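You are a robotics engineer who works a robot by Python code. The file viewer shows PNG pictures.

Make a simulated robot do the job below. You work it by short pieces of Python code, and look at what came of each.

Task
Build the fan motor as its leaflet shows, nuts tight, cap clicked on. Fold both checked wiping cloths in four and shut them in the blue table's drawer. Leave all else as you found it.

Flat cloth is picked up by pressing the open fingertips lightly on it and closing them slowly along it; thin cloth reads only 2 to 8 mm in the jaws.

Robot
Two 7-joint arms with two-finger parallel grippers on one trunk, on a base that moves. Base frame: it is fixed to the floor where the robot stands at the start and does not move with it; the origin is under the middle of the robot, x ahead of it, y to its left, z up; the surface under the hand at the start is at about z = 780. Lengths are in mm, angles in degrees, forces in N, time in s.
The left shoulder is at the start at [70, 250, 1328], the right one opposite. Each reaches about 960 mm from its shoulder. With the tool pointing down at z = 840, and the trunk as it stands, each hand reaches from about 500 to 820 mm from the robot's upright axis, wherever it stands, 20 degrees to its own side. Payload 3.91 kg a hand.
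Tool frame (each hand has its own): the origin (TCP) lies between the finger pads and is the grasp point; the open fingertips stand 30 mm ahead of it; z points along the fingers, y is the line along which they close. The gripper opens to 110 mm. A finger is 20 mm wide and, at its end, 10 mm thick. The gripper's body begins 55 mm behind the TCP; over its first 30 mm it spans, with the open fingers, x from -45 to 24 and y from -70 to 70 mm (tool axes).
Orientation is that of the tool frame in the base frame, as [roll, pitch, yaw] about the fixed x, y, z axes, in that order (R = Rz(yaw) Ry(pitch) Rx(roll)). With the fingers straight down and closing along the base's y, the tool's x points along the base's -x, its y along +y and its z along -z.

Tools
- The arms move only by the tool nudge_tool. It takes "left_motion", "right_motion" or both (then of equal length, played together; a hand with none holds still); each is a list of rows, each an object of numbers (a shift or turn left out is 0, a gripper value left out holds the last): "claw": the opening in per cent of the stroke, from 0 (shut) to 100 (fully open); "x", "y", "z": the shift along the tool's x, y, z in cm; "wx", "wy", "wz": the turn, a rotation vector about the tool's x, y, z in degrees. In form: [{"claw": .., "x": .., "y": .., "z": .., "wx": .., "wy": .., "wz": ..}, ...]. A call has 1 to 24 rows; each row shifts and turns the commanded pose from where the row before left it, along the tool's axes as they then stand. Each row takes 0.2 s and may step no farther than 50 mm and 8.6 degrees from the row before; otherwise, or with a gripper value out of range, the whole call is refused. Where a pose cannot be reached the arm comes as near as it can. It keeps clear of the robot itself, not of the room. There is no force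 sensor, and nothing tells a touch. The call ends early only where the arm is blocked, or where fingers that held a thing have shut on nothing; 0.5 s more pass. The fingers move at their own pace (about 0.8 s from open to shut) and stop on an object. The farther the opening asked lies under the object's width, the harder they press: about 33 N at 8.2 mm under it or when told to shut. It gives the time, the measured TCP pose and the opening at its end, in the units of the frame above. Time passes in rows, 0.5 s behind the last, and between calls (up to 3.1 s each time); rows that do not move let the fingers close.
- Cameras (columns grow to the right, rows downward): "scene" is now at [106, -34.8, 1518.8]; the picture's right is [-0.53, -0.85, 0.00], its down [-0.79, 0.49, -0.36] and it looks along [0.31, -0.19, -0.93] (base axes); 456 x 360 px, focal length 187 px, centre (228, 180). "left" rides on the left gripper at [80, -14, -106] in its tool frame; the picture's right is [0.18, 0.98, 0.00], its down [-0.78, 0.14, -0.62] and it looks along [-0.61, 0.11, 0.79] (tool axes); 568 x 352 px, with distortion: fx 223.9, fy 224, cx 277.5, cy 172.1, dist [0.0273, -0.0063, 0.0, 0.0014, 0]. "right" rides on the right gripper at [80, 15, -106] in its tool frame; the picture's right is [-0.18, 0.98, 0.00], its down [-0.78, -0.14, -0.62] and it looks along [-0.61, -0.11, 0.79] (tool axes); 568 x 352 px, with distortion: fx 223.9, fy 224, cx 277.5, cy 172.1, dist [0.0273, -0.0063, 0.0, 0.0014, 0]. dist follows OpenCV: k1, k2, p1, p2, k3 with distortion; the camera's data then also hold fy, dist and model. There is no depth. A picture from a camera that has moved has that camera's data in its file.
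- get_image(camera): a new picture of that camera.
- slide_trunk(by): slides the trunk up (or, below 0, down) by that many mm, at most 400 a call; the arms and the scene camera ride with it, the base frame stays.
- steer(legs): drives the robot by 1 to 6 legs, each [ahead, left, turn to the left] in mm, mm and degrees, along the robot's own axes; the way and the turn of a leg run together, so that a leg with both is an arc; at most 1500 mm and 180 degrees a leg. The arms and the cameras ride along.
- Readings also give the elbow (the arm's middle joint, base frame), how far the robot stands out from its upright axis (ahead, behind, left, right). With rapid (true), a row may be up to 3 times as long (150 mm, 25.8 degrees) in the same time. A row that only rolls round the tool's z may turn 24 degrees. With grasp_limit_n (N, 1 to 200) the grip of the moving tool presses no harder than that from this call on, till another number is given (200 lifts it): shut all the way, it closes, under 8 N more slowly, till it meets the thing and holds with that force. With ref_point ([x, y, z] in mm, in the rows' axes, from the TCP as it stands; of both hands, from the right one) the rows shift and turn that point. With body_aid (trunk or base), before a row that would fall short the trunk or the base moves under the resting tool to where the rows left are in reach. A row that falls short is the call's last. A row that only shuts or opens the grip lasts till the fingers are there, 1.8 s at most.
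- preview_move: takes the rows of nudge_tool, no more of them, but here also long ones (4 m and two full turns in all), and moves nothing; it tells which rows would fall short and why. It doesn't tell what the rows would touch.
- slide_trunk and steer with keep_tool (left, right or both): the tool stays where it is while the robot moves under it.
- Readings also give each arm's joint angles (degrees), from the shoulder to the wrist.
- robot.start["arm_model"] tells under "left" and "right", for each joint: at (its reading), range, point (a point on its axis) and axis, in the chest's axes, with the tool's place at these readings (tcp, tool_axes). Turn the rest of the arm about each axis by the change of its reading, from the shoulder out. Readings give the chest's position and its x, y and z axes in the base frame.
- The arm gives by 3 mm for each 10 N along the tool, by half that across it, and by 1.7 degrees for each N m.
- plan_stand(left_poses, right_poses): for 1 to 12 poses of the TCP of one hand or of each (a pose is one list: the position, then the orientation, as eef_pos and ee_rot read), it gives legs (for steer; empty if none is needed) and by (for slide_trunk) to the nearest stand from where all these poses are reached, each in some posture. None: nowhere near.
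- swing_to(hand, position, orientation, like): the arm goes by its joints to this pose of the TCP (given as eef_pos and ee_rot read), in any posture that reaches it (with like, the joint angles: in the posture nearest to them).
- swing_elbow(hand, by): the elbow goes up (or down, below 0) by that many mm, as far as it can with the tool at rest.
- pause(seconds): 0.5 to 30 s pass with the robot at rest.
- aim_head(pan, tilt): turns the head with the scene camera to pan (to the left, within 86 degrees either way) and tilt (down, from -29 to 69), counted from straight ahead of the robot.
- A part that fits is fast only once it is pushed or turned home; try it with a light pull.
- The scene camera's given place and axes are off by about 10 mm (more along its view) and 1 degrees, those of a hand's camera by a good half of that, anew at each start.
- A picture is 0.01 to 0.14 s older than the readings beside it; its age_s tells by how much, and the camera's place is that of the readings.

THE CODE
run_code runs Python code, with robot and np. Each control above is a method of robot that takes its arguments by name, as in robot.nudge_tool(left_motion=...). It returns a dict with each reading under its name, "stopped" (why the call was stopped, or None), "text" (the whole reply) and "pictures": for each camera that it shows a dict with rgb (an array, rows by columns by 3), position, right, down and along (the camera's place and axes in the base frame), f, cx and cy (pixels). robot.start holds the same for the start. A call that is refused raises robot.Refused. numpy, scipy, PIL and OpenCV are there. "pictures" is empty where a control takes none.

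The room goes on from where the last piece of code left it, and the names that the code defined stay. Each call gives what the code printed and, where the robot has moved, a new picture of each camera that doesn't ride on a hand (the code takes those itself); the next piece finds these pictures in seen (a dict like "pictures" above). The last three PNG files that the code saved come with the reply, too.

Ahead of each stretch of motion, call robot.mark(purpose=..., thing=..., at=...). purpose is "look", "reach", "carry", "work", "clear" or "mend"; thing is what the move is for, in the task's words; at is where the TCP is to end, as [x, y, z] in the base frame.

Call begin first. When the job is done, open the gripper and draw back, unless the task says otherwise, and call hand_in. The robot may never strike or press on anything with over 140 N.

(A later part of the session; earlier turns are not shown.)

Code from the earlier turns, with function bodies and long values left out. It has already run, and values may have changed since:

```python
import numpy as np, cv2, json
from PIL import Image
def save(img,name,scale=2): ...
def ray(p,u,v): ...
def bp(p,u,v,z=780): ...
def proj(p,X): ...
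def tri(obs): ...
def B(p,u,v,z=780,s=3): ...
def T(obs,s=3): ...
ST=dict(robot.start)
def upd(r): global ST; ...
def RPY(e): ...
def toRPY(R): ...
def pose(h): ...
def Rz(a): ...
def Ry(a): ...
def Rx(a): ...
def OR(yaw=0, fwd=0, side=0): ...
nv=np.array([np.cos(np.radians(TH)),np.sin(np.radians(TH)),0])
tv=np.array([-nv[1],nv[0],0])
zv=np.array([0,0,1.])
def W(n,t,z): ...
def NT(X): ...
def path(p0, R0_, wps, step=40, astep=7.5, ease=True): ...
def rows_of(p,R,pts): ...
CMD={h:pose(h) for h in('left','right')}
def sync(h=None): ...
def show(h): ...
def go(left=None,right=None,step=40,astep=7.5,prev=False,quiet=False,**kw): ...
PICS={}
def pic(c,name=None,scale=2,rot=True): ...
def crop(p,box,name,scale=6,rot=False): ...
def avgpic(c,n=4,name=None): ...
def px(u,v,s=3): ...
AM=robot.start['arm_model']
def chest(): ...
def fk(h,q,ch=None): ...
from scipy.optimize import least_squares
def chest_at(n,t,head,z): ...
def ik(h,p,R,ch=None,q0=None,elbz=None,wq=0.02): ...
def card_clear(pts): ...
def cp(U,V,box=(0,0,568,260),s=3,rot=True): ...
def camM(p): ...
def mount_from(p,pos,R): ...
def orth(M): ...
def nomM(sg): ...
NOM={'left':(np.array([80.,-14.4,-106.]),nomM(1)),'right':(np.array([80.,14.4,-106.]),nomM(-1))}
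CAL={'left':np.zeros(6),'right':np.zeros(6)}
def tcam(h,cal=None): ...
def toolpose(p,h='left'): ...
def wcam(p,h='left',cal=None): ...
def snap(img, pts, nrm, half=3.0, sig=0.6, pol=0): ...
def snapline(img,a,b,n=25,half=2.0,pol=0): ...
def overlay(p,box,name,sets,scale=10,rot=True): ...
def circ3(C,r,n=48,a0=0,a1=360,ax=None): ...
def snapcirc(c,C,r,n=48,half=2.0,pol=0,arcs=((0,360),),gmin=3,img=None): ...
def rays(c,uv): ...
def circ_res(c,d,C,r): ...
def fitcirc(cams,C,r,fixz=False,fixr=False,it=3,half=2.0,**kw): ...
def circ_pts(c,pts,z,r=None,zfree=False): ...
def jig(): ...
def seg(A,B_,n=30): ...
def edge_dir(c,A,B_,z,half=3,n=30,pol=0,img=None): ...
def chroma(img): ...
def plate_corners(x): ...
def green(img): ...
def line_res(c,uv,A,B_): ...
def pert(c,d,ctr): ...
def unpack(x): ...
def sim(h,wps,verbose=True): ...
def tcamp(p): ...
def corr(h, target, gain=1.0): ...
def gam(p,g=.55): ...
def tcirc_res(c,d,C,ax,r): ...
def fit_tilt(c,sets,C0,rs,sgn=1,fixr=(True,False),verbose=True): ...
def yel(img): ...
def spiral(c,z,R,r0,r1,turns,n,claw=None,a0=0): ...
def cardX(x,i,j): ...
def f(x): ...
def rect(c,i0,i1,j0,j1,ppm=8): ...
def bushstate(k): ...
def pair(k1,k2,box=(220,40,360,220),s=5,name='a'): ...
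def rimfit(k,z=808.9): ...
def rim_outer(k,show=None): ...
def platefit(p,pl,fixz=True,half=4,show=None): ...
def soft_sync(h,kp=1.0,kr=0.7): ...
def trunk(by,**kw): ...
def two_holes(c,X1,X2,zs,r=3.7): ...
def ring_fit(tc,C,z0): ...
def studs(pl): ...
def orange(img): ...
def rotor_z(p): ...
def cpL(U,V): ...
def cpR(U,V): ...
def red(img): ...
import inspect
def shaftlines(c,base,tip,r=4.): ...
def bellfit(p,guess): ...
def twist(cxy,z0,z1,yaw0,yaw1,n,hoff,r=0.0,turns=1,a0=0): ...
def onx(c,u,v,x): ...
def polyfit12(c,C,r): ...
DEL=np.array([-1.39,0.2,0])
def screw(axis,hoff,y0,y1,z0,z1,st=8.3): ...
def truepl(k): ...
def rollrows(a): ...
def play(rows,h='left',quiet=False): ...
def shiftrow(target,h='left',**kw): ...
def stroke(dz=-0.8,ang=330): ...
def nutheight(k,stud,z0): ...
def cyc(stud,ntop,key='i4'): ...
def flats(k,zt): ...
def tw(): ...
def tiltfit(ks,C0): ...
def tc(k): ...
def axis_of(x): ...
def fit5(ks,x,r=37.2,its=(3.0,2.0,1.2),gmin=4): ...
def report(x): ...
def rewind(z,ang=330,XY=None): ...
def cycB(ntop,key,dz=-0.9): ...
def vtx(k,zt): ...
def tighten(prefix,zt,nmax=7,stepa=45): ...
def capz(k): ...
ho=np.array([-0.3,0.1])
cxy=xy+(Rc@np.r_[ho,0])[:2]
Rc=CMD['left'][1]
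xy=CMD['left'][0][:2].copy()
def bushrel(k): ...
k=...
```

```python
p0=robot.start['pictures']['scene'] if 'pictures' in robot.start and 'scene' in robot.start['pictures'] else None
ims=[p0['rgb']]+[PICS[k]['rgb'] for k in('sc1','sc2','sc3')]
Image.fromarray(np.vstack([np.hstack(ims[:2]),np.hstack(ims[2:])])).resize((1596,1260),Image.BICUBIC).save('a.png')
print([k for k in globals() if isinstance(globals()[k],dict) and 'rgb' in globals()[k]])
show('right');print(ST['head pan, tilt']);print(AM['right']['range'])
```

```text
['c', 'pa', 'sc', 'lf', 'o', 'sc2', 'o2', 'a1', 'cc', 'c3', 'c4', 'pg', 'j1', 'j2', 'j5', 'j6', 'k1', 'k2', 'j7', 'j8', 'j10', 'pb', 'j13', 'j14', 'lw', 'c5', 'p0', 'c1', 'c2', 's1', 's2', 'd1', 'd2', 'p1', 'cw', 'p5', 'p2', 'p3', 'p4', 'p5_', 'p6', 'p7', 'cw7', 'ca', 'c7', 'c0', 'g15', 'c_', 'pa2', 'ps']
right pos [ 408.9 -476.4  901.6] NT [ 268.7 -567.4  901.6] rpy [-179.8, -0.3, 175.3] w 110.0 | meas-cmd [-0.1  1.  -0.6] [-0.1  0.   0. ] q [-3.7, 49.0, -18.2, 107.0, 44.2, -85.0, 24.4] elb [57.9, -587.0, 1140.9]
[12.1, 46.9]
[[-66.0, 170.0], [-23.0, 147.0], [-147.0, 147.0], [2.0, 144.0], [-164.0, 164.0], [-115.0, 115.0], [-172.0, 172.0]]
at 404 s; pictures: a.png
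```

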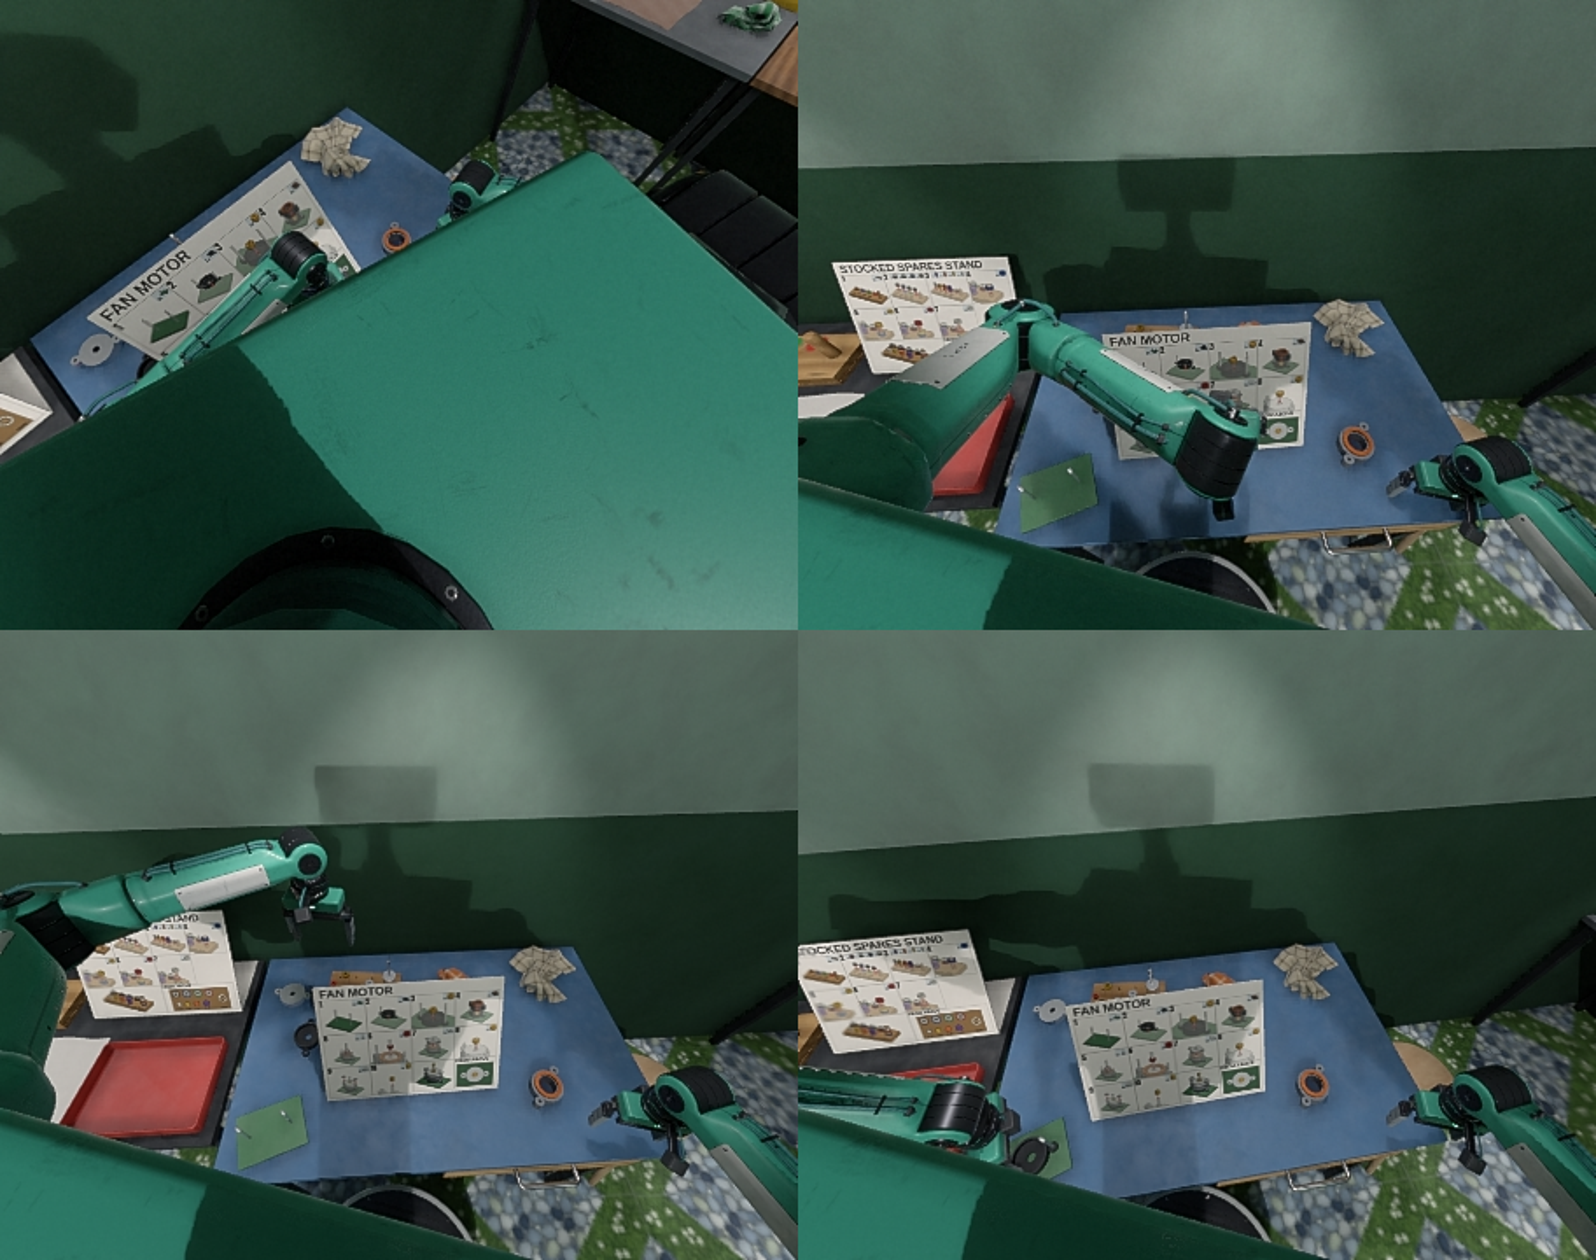

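```python
robot.mark(purpose='look',thing='floor by the blue table',at=[float(v) for v in pose('right')[0]])
r=upd(robot.aim_head(pan=-62,tilt=42))
ps=avgpic('scene',4,'sc6');save(ps['rgb'],'a.png',3)
```

```text
at 406 s; pictures: scene, a.png
```

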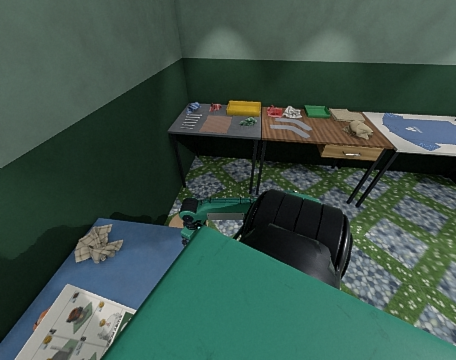

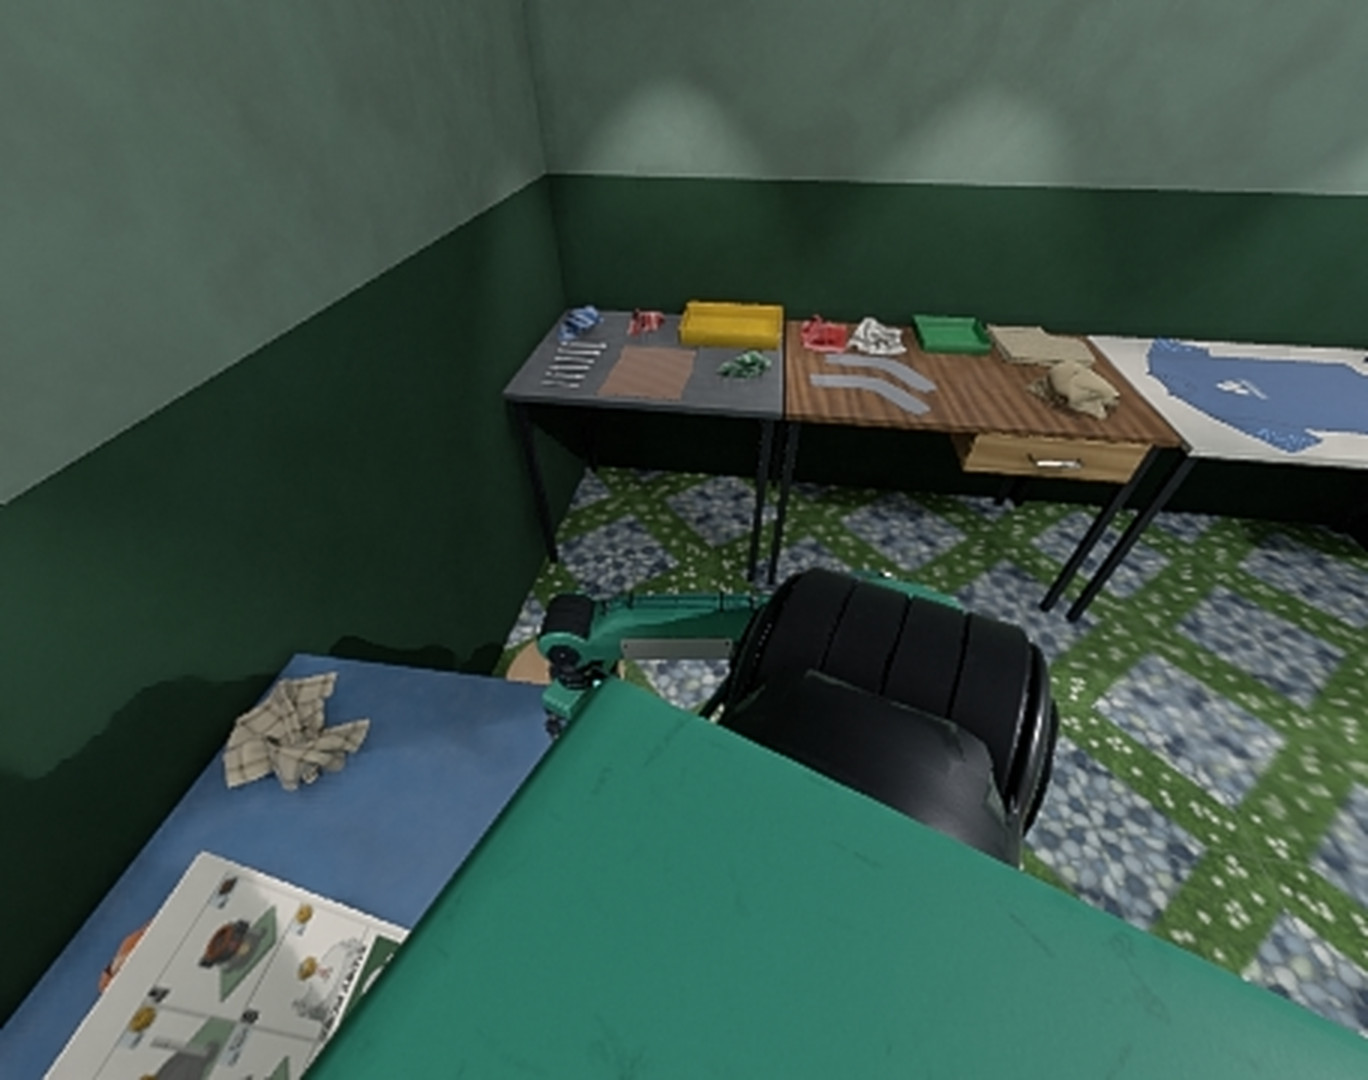

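```python
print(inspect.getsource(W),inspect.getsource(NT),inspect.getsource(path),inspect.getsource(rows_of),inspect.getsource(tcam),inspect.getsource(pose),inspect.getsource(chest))
def leg_to(n,t,hd):
    x,y,h=ST['robot x, y, heading'];d=W(n,t,0)[:2]-[x,y];a=np.radians(h);db=np.array([[np.cos(a),np.sin(a)],[-np.sin(a),np.cos(a)]])@d
    th=np.radians(hd-h)
    M=np.eye(2) if abs(th)<1e-4 else np.array([[np.sin(th),np.cos(th)-1],[1-np.cos(th),np.sin(th)]])/th
    v=np.linalg.solve(M,db);return [float(v[0]),float(v[1]),float(hd-h)]
leg=leg_to(-30,-440,15.3);print(leg)
robot.mark(purpose='reach',thing='beige checked cloth',at=[float(v) for v in W(690,-540,812)])
r=upd(robot.steer(legs=[leg]));print(r['stopped'],ST['robot x, y, heading'],NT(np.r_[ST['robot x, y, heading'][:2],0]))
sync();show('left');show('right')
r=upd(robot.aim_head(pan=0,tilt=52))
ps=avgpic('scene',6,'sc7');save(ps['rgb'],'a.png',3)
```

```text
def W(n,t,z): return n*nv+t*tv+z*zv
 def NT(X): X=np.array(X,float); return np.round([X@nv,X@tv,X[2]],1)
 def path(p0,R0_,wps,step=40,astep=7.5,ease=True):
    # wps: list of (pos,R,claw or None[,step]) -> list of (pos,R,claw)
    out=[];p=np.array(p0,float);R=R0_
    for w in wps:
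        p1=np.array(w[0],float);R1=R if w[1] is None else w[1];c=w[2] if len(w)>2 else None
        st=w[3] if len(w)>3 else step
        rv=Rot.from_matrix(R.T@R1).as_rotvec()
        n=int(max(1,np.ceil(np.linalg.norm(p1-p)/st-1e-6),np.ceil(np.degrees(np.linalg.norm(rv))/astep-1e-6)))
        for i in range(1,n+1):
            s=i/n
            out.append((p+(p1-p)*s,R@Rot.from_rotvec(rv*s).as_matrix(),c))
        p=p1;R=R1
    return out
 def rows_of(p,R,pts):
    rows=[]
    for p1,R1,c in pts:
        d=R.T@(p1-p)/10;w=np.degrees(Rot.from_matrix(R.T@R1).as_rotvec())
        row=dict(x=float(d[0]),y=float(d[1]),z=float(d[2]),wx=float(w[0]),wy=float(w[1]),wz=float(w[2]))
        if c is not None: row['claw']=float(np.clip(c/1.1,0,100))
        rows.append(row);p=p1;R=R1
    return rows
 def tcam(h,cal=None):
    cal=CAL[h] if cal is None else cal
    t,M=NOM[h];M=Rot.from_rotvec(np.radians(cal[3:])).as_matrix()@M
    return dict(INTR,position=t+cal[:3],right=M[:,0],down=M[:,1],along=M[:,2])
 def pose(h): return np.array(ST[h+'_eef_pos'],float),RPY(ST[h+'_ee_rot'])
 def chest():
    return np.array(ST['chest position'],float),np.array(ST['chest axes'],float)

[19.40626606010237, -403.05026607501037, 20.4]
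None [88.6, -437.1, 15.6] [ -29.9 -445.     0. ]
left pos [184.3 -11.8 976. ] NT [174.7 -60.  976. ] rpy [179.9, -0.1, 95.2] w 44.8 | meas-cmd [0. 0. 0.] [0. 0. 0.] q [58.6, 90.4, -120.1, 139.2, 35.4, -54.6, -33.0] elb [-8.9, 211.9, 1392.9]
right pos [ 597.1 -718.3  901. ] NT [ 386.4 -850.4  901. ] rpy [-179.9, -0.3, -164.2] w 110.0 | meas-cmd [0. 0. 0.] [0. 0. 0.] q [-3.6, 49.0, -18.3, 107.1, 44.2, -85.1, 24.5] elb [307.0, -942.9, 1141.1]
at 410 s; pictures: scene, a.png
```

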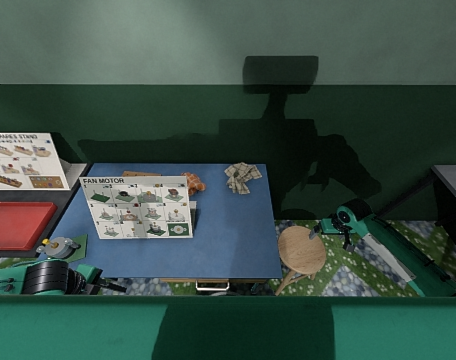

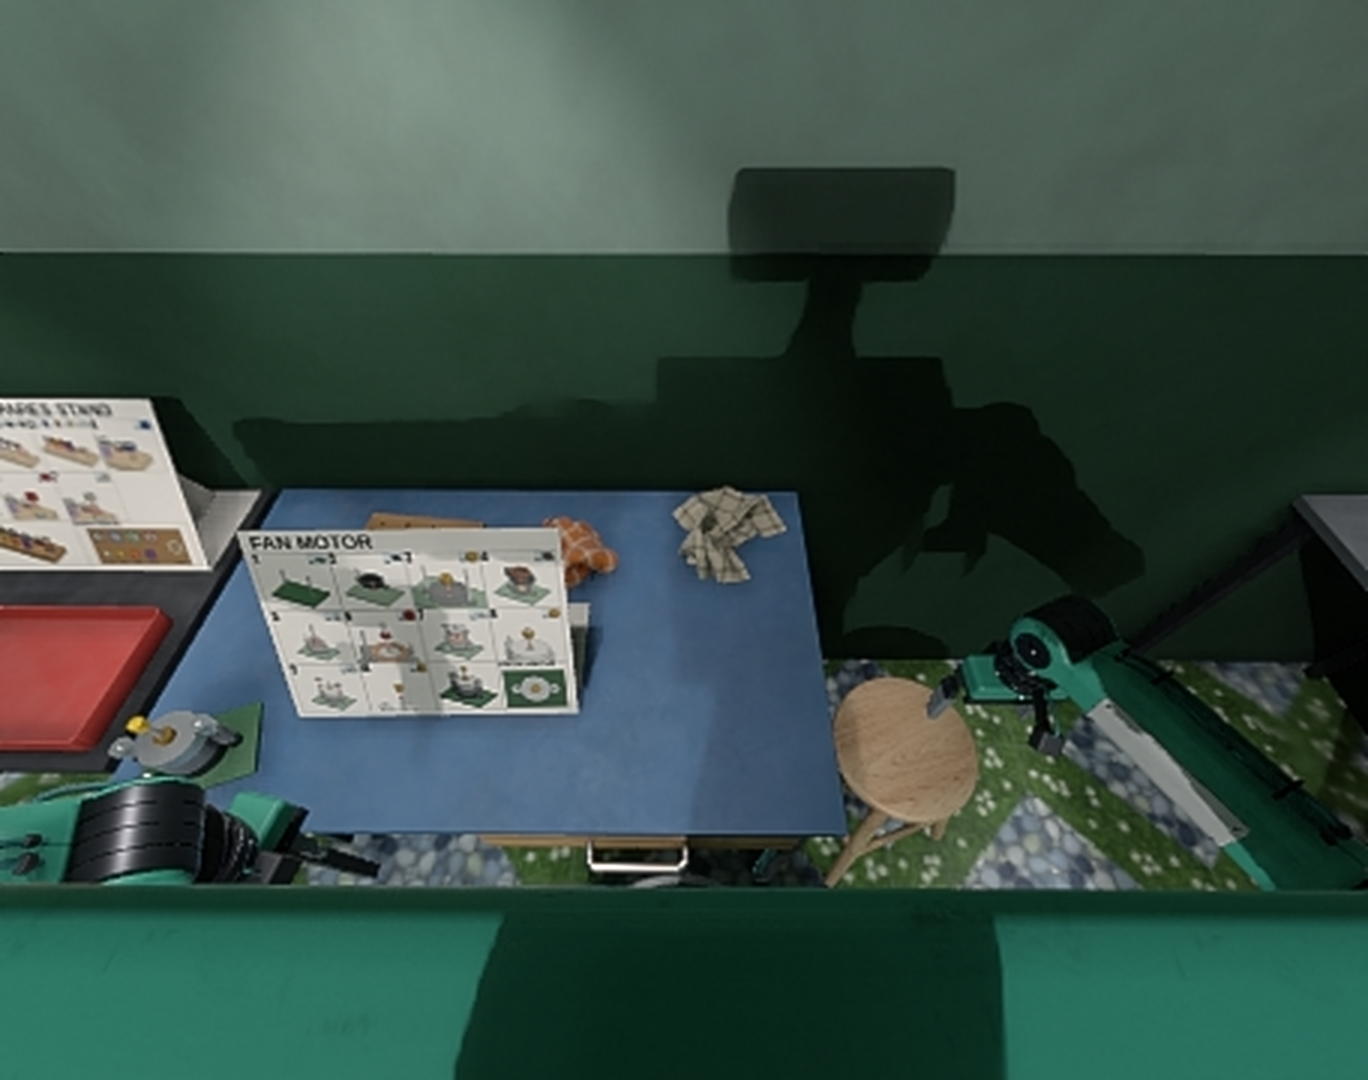

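```python
from PIL import ImageDraw
def topview(c,n0,n1,t0,t1,z=780,s=2.0,name=None,grid=50,g=1.0,marks=()):
    # up = +n, left = +t
    ns=np.arange(n1,n0,-1/s);ts=np.arange(t1,t0,-1/s);T_,N_=np.meshgrid(ts,ns)
    X=N_[...,None]*nv+T_[...,None]*tv+z*zv
    q=proj(c,X.reshape(-1,3)).reshape(*N_.shape,2).astype(np.float32)
    rgb=(255*(c['rgb']/255.)**g).astype(np.uint8)
    im=Image.fromarray(cv2.remap(rgb,q[...,0],q[...,1],cv2.INTER_CUBIC));d=ImageDraw.Draw(im)
    if grid:
        for n in range(int(np.ceil(n0/grid))*grid,int(n1),grid):
            d.text((2,(n1-n)*s-5),str(n),fill=(255,255,0))
            for t in range(int(np.ceil(t0/grid))*grid,int(t1),grid):
                x,y=(t1-t)*s,(n1-n)*s;d.line([x-3,y,x+3,y],fill=(255,255,0));d.line([x,y-3,x,y+3],fill=(255,255,0))
        for t in range(int(np.ceil(t0/grid))*grid,int(t1),grid): d.text(((t1-t)*s-12,2),str(t),fill=(255,255,0))
    for n,t in marks:
        x,y=(t1-t)*s,(n1-n)*s;d.ellipse([x-4,y-4,x+4,y+4],outline=(255,0,0))
    if name: im.save(name+'.png')
    return im
topview(ps,180,920,-720,-100,s=1.6,name='a',g=.8)
crop(gam(ps,.8),(215,152,275,202),'b',16)
print(NT(ps['position']))
```

```text
[ 110.1 -442.4 1620.6]
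at 410 s; pictures: a.png, b.png
```

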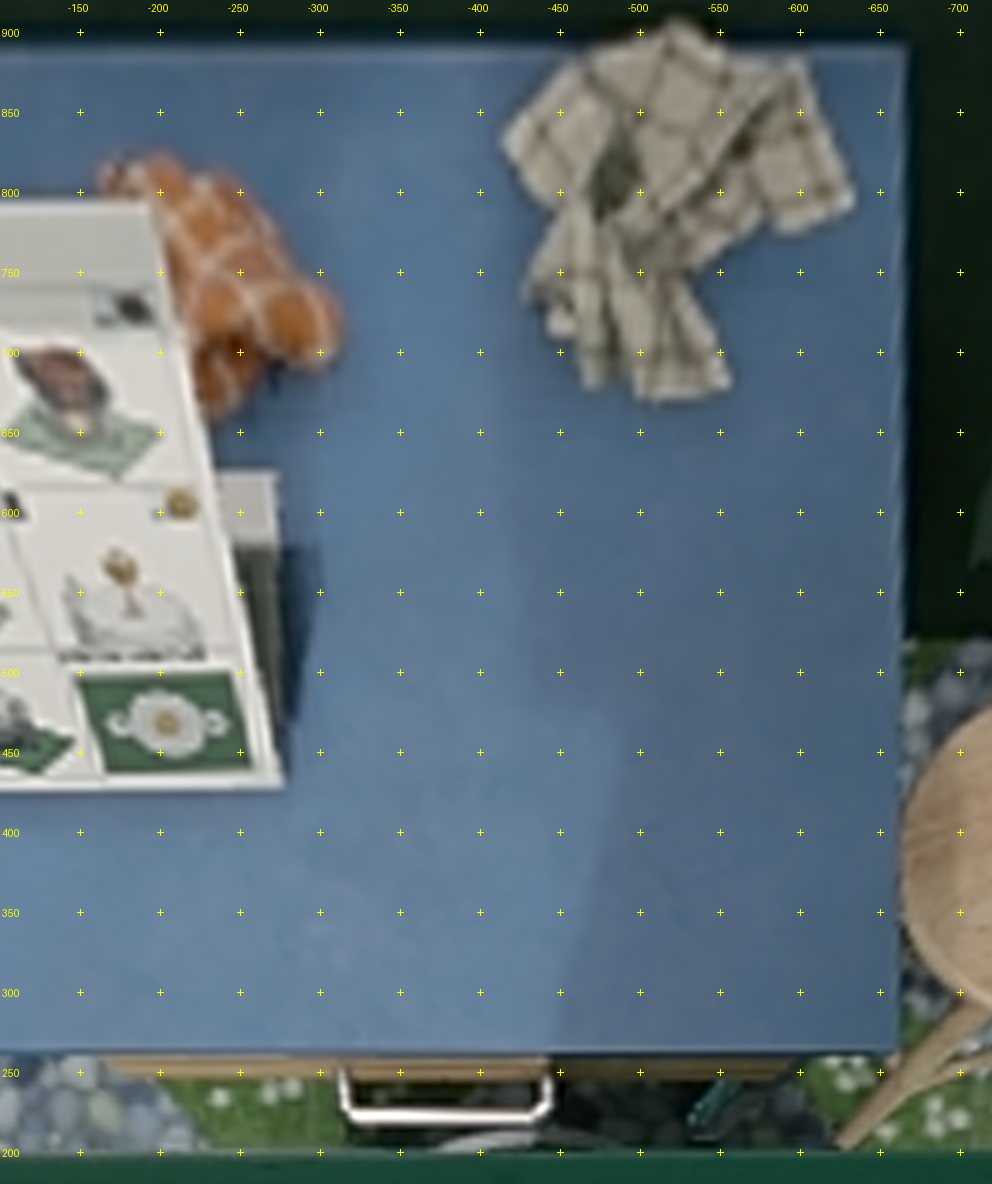

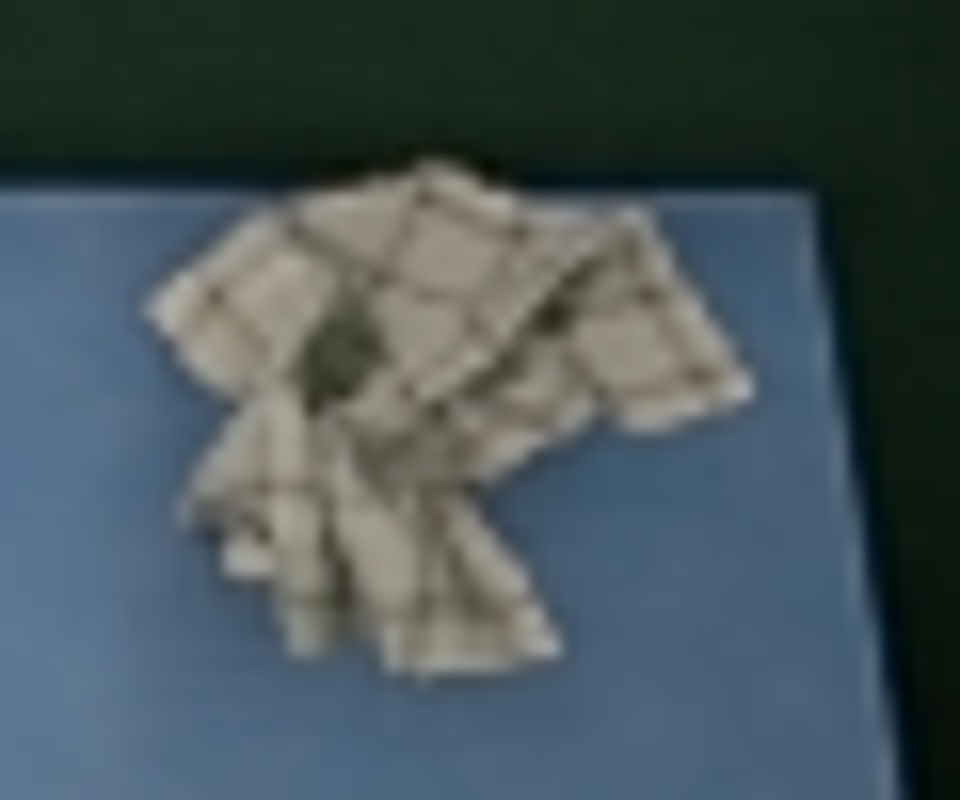

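```python
TH=15.3
wl=[(W(280,-200,1090),OR(-50),60),(W(370,-320,1170),OR(-25),60)]
wr=[(W(520,-720,1050),OR(TH),110),(W(680,-540,1110),OR(TH),110)]
sim('left',wl);sim('right',wr)
go(left=wl,right=wr,prev=True)
```

```text
end q [ 82.  40. -91. 131.  82. -90.  51.] err 9.4 elbow [ 357.7   50.2 1364.8] min card clearance 373
end q [  55.    7.  -38.   67.   37. -109.   34.] err 0.0 elbow [ 378.2 -726.5 1192.9] min card clearance 372
13 rows: left hand would fall short: row 3, 4, 5, 6, 7, 8, 9, 10, 11 (row 3: joint 4 at its end (1 is at the shoulder); short by 32.0 mm and 5.0 degrees; another posture of the arm reaches the last pose; with body_aid the robot looks for a place from which the rows are in reach)
at 410 s; pictures: scene
```

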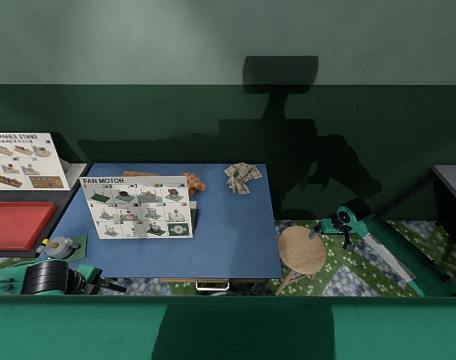

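```python
wl=[(W(290,-90,990),OR(-70),60),(W(400,-200,1080),OR(-45),60),(W(440,-340,1160),OR(-25),60)]
wr=[(W(520,-720,1040),OR(TH),110,32.),(W(670,-545,1110),OR(TH),110,32.)]
sim('left',wl)
r=go(left=wl,right=wr,prev=True)
if 'fall short' not in r['text']:
    go(left=wl,right=wr);trunk(-130);show('left');show('right')
    pr=avgpic('right',4,'B0');crop(gam(pr,.8),(110,0,450,260),'a',4,True)
```

```text
end q [ 83.  35. -91. 118.  82. -88.  43.] err 0.0 elbow [ 375.8   24.5 1365.8] min card clearance 289
16 rows: every row is in reach
left pos [ 513.5 -209.5 1159.4] NT [ 440.  -337.6 1159.4] rpy [-179.8, 0.0, 154.9] w 59.8 | meas-cmd [-0.6  2.3 -0.6] [-0.2  0.1 -0.1] q [82.8, 36.1, -91.2, 119.7, 82.2, -88.0, 43.3] elb [353.0, 125.0, 1365.9]
right pos [ 788.8 -347.  1110.8] NT [ 669.3 -542.8 1110.8] rpy [-179.9, 0.0, -164.7] w 110.0 | meas-cmd [-1.3  1.9  0.8] [-0.1 -0.   0. ] q [58.8, 14.0, -50.8, 72.3, 50.1, -105.5, 42.1] elb [577.1, -644.0, 1217.0]
trunk [96.1, -433.0, 1279.4] None
left pos [ 513.  -210.1 1029.8] NT [ 439.4 -338.  1029.8] rpy [-179.8, 0.0, 154.9] w 59.8 | meas-cmd [-1.1  1.7 -0.2] [-0.2  0.1 -0.1] q [82.6, 36.0, -91.1, 119.6, 82.0, -88.1, 43.2] elb [353.1, 125.0, 1235.7]
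right pos [ 787.7 -347.2  982.1] NT [ 668.2 -542.7  982.1] rpy [-179.9, 0.0, -164.7] w 110.0 | meas-cmd [-2.4  1.7  2.1] [-0.1 -0.   0. ] q [59.0, 14.1, -51.2, 72.3, 50.5, -105.3, 42.3] elb [577.0, -644.0, 1088.7]
at 417 s; pictures: scene, a.png
```

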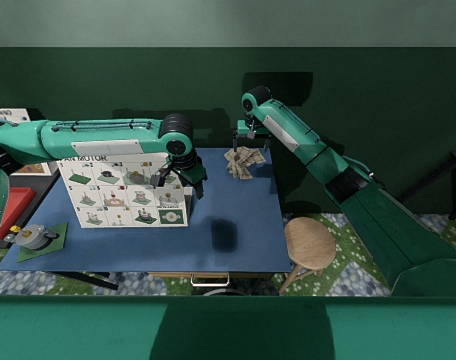

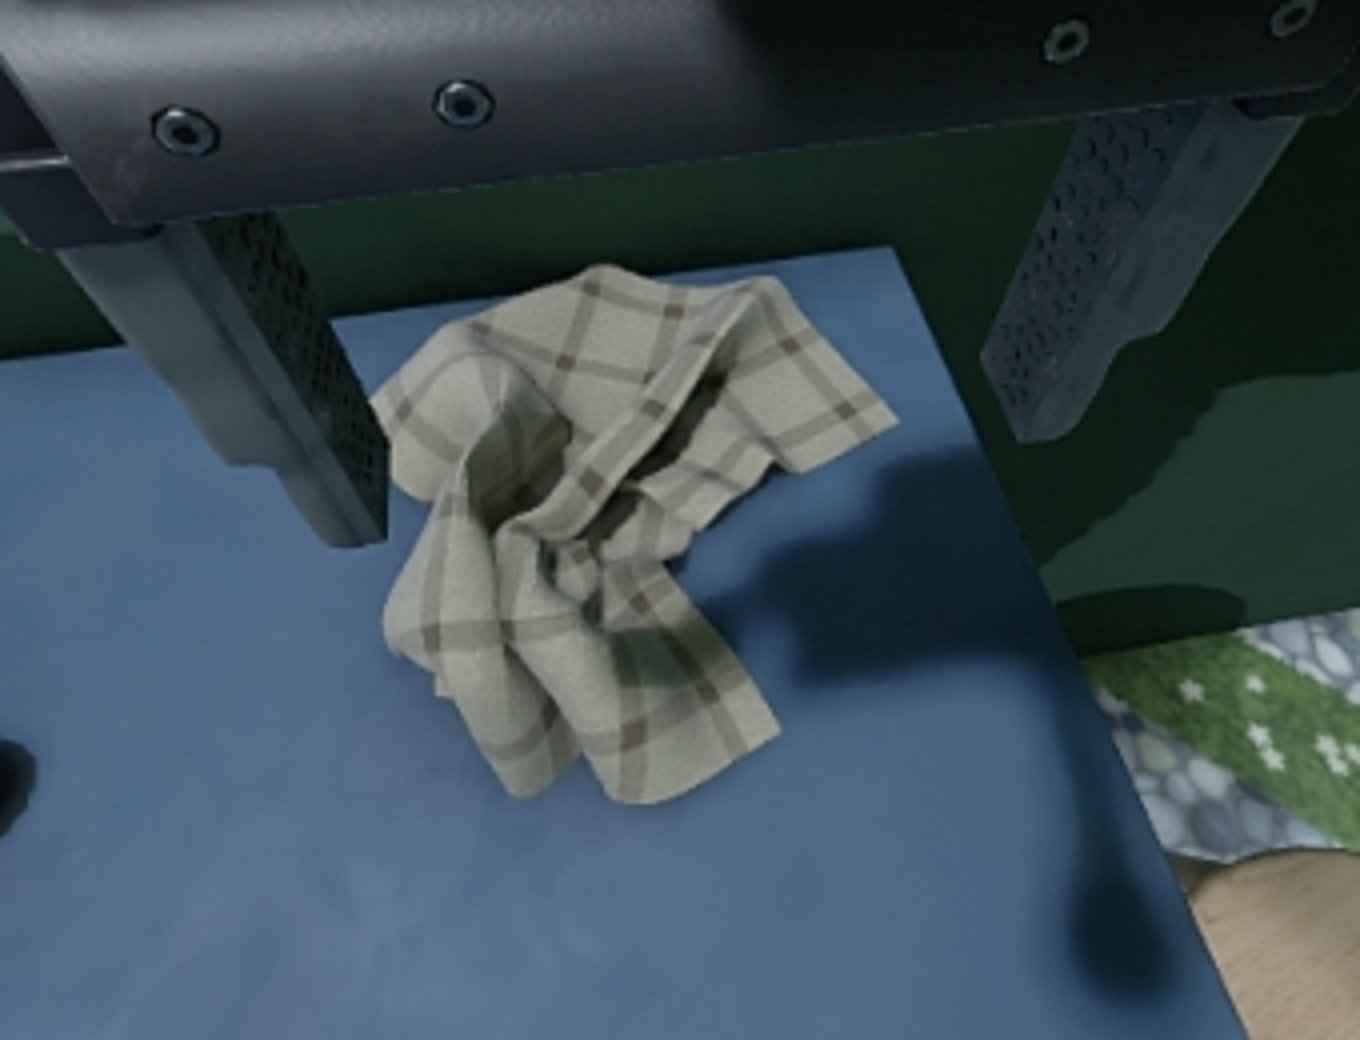

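```python
crop(gam(PICS['leaf1'],.55),(100,110,470,290),'a',4,False)
crop(gam(PICS['R0'],.55),(80,110,480,290),'b',4,False)
print(CAL,NOM['right'])
```

```text
{'left': array([ 5.09037468, -8.79288764, -3.63784384,  0.20565355,  0.36296313,
        0.24779655]), 'right': array([0., 0., 0., 0., 0., 0.])} (array([  80. ,   14.4, -106. ]), array([[-0.17794355, -0.77543465, -0.60583595],
       [ 0.9840407 , -0.14022143, -0.10955299],
       [ 0.        , -0.61566148,  0.78801075]]))
at 417 s; pictures: a.png, b.png
```

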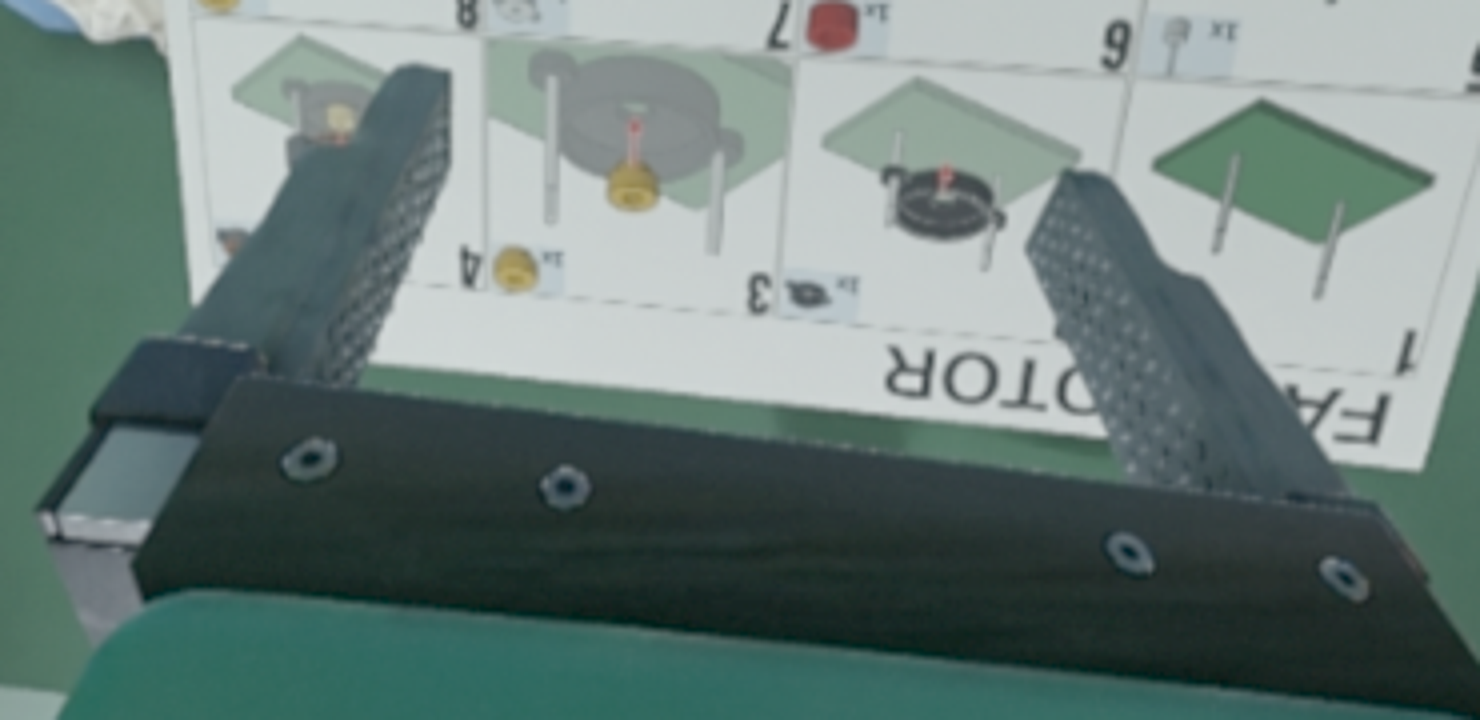

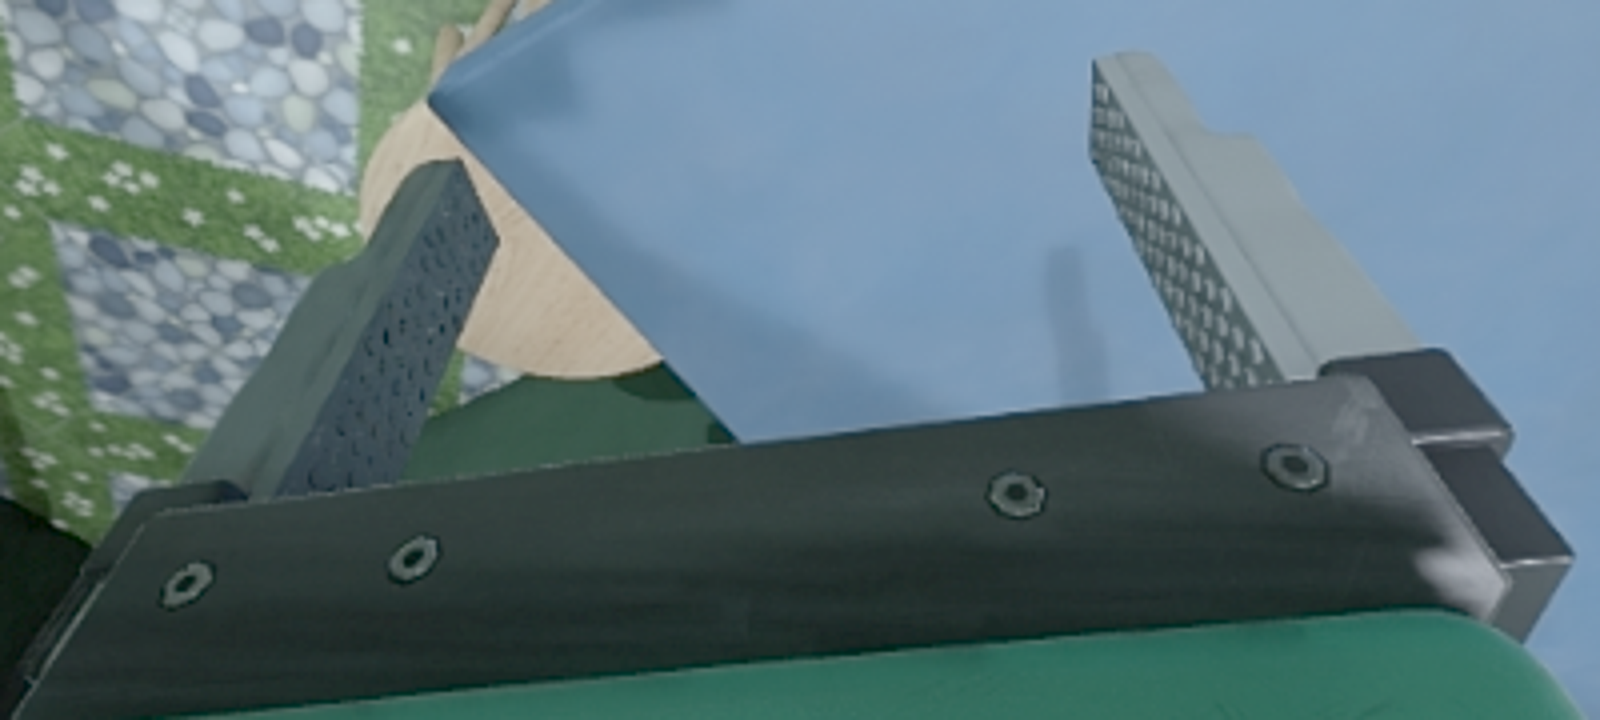

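```python
bl=(100,110,470,290);br=(80,110,480,290)
Lq=np.array([cp(U,V,bl,4,False) for U,V in((311,459),(566,487),(1130,553),(1345,578),(449,70),(450,162),(1064,170),(1026,247))])
Rq=np.array([cp(U,V,br,4,False) for U,V in((187,583),(414,557),(1017,494),(1295,467),(460,158),(499,241),(1093,60),(1091,156))])
def geo(g):
    xs,zs,a,b,zf,w=g
    return np.array([[xs,-a,zs],[xs,-b,zs],[xs,b,zs],[xs,a,zs],[w,-55,zf],[-w,-55,zf],[w,55,zf],[-w,55,zf]])
cL=tcam('left');cL['position']=cL['position']-DEL
def f(x):
    G=geo(x[:6]);return np.r_[(proj(cL,G)-Lq).ravel(),(proj(tcam('right',x[6:]),G)-Rq).ravel(),x[6:9]/8,x[9:]/0.8]
s=least_squares(f,[15,-60,50,28,30,10,0,0,0,0,0,0]);print(s.x.round(2),s.fun[:32].round(1))
CAL['right']=s.x[6:]
CAL0_left=CAL['left'].copy()
def hc(p,h):
    c_=wcam(p,h)
    if h=='left': c_['position']=c_['position']-toolpose(p,h)[1]@DEL
    return c_
cr=hc(PICS['B0'],'right');bx=(110,0,450,260)
for U,V in((898,422),(780,732),(890,247)): print(NT(bp(cr,*cp(U,V,bx,4),780)))
topview(cr,620,920,-700,-380,s=3,name='a',g=.8)
```

```text
[ 2.418e+01 -6.264e+01  4.519e+01  2.481e+01  3.064e+01  9.400e+00
  4.170e+00  3.040e+00  2.400e-01 -3.000e-02 -1.300e-01 -4.100e-01] [ 0.2  0.2 -0.   0.1 -0.3 -0.3 -0.2 -0.1  1.4  1.5  1.1  1.3 -0.9  0.1
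 -1.2  0.8 -0.3  0.1 -0.1  0.2  0.1 -0.   0.1 -0.2  0.7 -0.1  0.7 -0.3
 -0.3  0.1 -0.7 -0. ]
[ 770.2 -645.5  780. ]
[ 660.9 -569.2  780. ]
[ 867.2 -673.4  780. ]
at 417 s; pictures: a.png
```

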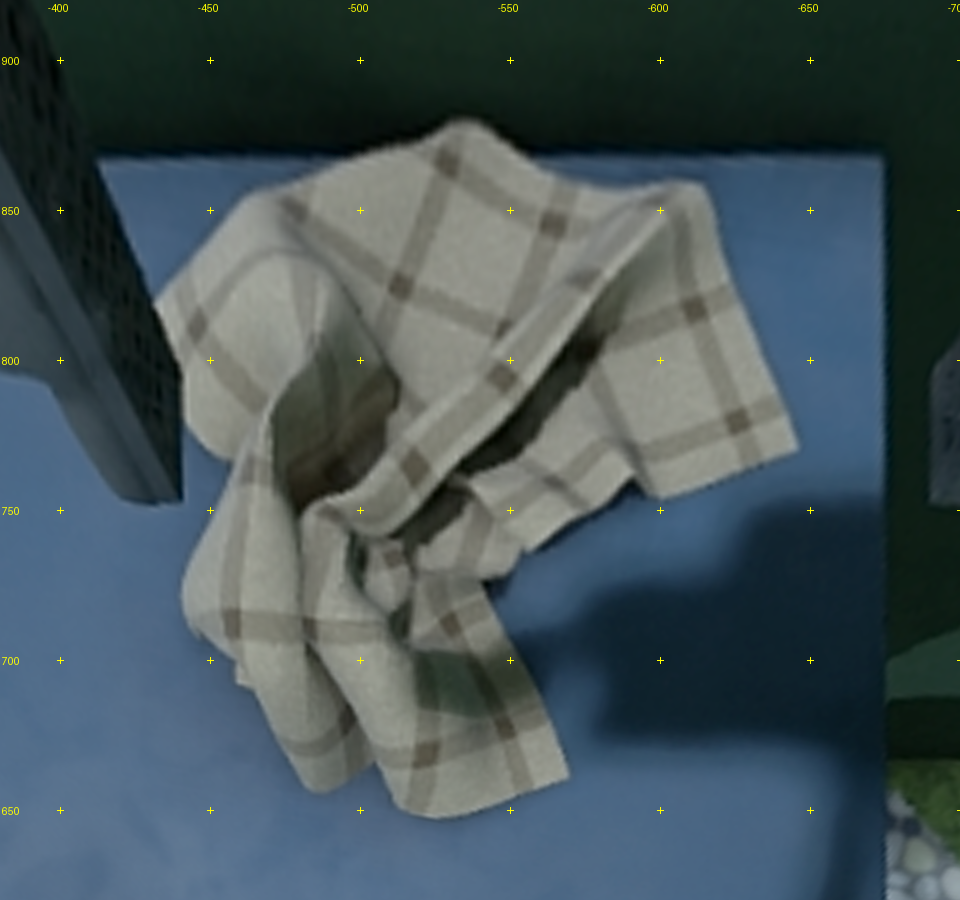

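```python
def tip2tcp(P,R):
    # P: where the lowest line of the fingertips is to be
    sx=-np.sign(R[2,0]) if abs(R[2,0])>0.02 else 0
    return np.array(P,float)-R@np.array([9.4*sx,0,30.6])
def tipof(h):
    p_,R_=pose(h);sx=-np.sign(R_[2,0]) if abs(R_[2,0])>0.02 else 0
    return p_+R_@np.array([9.4*sx,0,30.6])
RL=OR(TH-33,28);RR=OR(TH-22,28)
wl=[(tip2tcp(W(560,-450,930),OR(TH-35,15)),OR(TH-35,15),44),(tip2tcp(W(670,-540,850),RL),RL,44)]
wr=[(tip2tcp(W(740,-680,950),OR(TH-10,15)),OR(TH-10,15),44),(tip2tcp(W(775,-680,940),RR),RR,44)]
sim('left',wl+[(tip2tcp(W(680,-544,780),RL),RL,44)]);sim('right',wr+[(tip2tcp(W(785,-618,780),RR),RR,44)])
go(left=wl+[(tip2tcp(W(680,-544,780),RL),RL,44)],right=wr,prev=True)
go(right=wr+[(tip2tcp(W(785,-618,780),RR),RR,44)],prev=True)
c_=hc(PICS['over1'],'left');print([NT(bp(c_,U/1.5,V/1.5,779)) for U,V in((100,240),(400,240),(64,207))])
pl_=avgpic('left',3,'B1');topview(hc(pl_,'left'),400,920,-720,-250,s=2,name='a',g=.8)
```

```text
end q [ 64.   1. -95.  56.  55. -47.  34.] err 0.0 elbow [ 403.4 -203.6 1103.1] min card clearance 92
end q [ 53.  10. -55.  46.  23. -64.  57.] err 0.0 elbow [ 369.3 -741.4 1049.2] min card clearance 322
11 rows: every row is in reach
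12 rows: every row is in reach
[array([ 876.6, -417.2,  779. ]), array([873.8,  72.9, 779. ]), array([ 816. , -436.4,  779. ])]
at 417 s; pictures: scene, a.png
```

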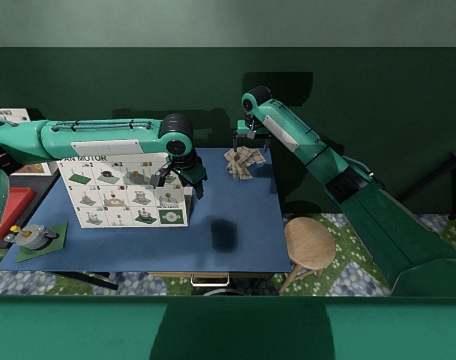

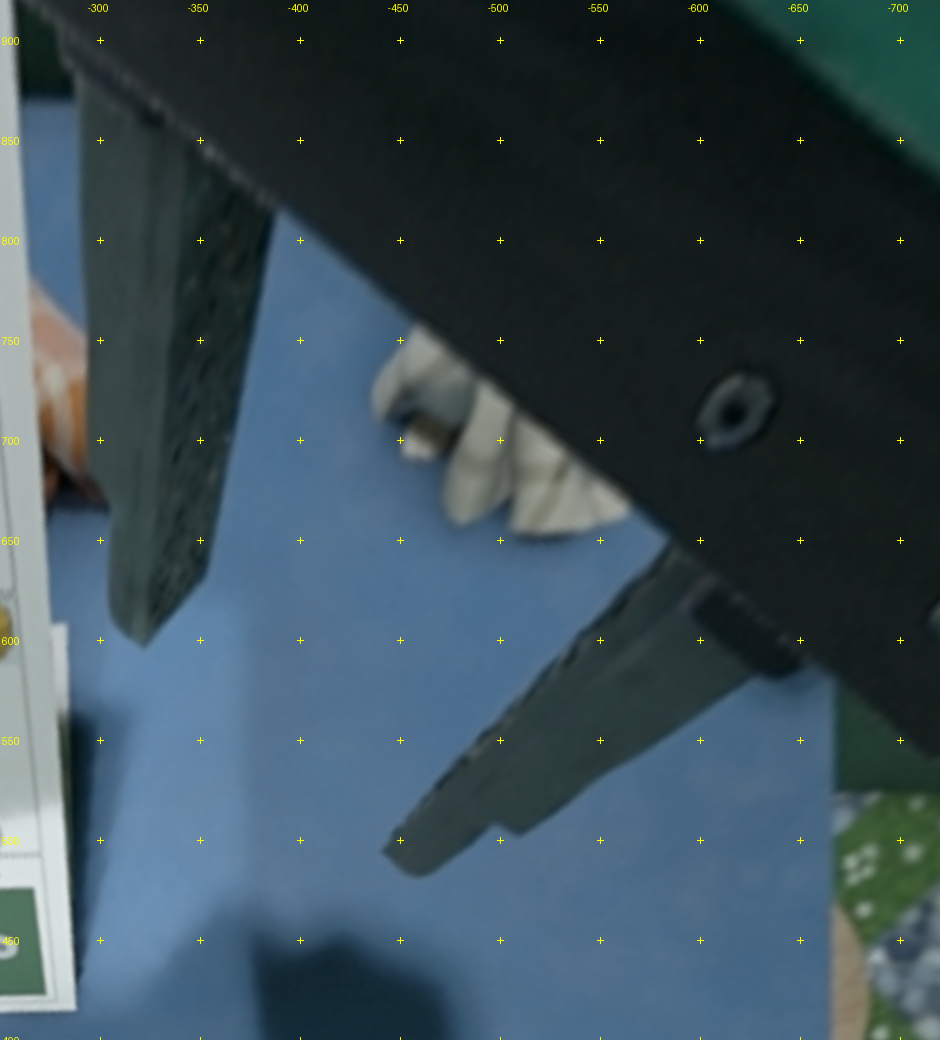

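```python
CARD=np.array([W(421+s_*156,t_,780+s_*263) for s_ in np.linspace(0,1,22) for t_ in np.linspace(-288,146,30)]+[W(n_,t_,782) for n_ in np.linspace(421,610,12) for t_ in(-288,-250,-200)]+[W(421+s_*156+u_*(600-421-s_*156),-225,780+s_*263*(1-u_)) for s_ in np.linspace(0,.9,10) for u_ in np.linspace(0,1,8)])
def body(h,q,ch=None):
    tcp,Rt,P_,_=fk(h,q,ch);sg=-1 if h=='left' else 1
    S_=[(P_[1]+(P_[3]-P_[1])*s_,62) for s_ in np.linspace(0,1,9)]+[(P_[3]+(P_[5]-P_[3])*s_,55-10*s_) for s_ in np.linspace(0,1,12)]
    S_+=[(P_[5],55),(tcp+Rt@[0,0,-140],45)]+[(tcp+Rt@[-10,y_,-78],36) for y_ in(-45,-15,15,45)]+[(tcp+Rt@[88,sg*18,-115],30),(tcp+Rt@[55,sg*10,-125],22)]+[(tcp+Rt@[0,0,z_],20) for z_ in(-30,-5,15)]
    return np.array([s_[0] for s_ in S_]),np.array([s_[1] for s_ in S_],float)
def check(left=None,right=None,verbose=True,ch=None):
    pts={h:(path(*CMD[h],w,40,8) if w else [(*CMD[h],None)]) for h,w in(('left',left),('right',right))}
    N=max(len(v) for v in pts.values());q={h:np.array(ST[h+'_joint angles']) for h in pts};mc={h:1e9 for h in pts};ma=1e9;me={h:0 for h in pts};mz={h:1e9 for h in pts}
    for i in range(N):
        B={}
        for h in pts:
            p_,R_,_=pts[h][min(i,len(pts[h])-1)];q[h],e,_=ik(h,p_,R_,ch,q[h],wq=0.05);me[h]=max(me[h],e);B[h]=body(h,q[h],ch)
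            mc[h]=min(mc[h],(np.linalg.norm(B[h][0][:,None]-CARD[None],axis=2).min(1)-B[h][1]).min());mz[h]=min(mz[h],(B[h][0][:-3,2]-B[h][1][:-3]).min()-780)
        ma=min(ma,(np.linalg.norm(B['left'][0][:,None]-B['right'][0][None],axis=2)-B['left'][1][:,None]-B['right'][1][None]).min())
    if verbose: print({h:dict(q=q[h].round().astype(int).tolist(),err=round(me[h],1),card=round(mc[h]),over_table=round(mz[h])) for h in pts},'arms',round(ma))
check(wl+[(tip2tcp(W(680,-544,780),RL),RL,44)],wr)
robot.mark(purpose='reach',thing='beige checked cloth',at=[float(v) for v in tip2tcp(W(680,-544,780),RL)])
```

```text
{'left': {'q': [64, 1, -95, 56, 55, -47, 34], 'err': np.float64(0.0), 'card': 37, 'over_table': 62}, 'right': {'q': [57, 23, -50, 69, 30, -83, 54], 'err': np.float64(0.0), 'card': 237, 'over_table': 222}} arms 34
at 417 s; pictures: none, as the robot has not moved
```

```python
go(left=wl,right=wr)
pl_=avgpic('left',3,'B2');cl=hc(pl_,'left')
def fingermarks(h,w=None):
    p_,R_=pose(h);w=ST[h+'_grip_width'] if w is None else w;P=tipof(h)
    return [tuple(NT(P+R_[:,1]*s_)[:2]) for s_ in(-w/2-10,-w/2,w/2,w/2+10)]
topview(cl,600,820,-680,-440,s=4,name='a',g=.8,marks=fingermarks('left'))
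crop(gam(pl_,.8),(150,20,430,250),'b',4,True)
```

```text
left pos [ 782.7 -341.6  881.6] NT [ 664.8 -536.   881.6] rpy [180.0, 27.8, 162.5] w 43.8 | meas-cmd [-0.3  0.6  0.2] [0.1 0.2 0.2] q [69.1, 6.1, -92.9, 68.8, 54.3, -55.1, 39.3] elb [444.9, -53.1, 1135.0]
right pos [ 919.9 -449.9  973.3] NT [ 768.6 -676.7  973.3] rpy [-180.0, 28.1, 173.5] w 43.8 | meas-cmd [-1.   0.8  1.9] [-0.  -0.1  0.2] q [56.9, 22.4, -49.6, 70.5, 29.0, -84.5, 54.0] elb [573.3, -704.1, 1085.0]
at 419 s; pictures: scene, a.png, b.png
```

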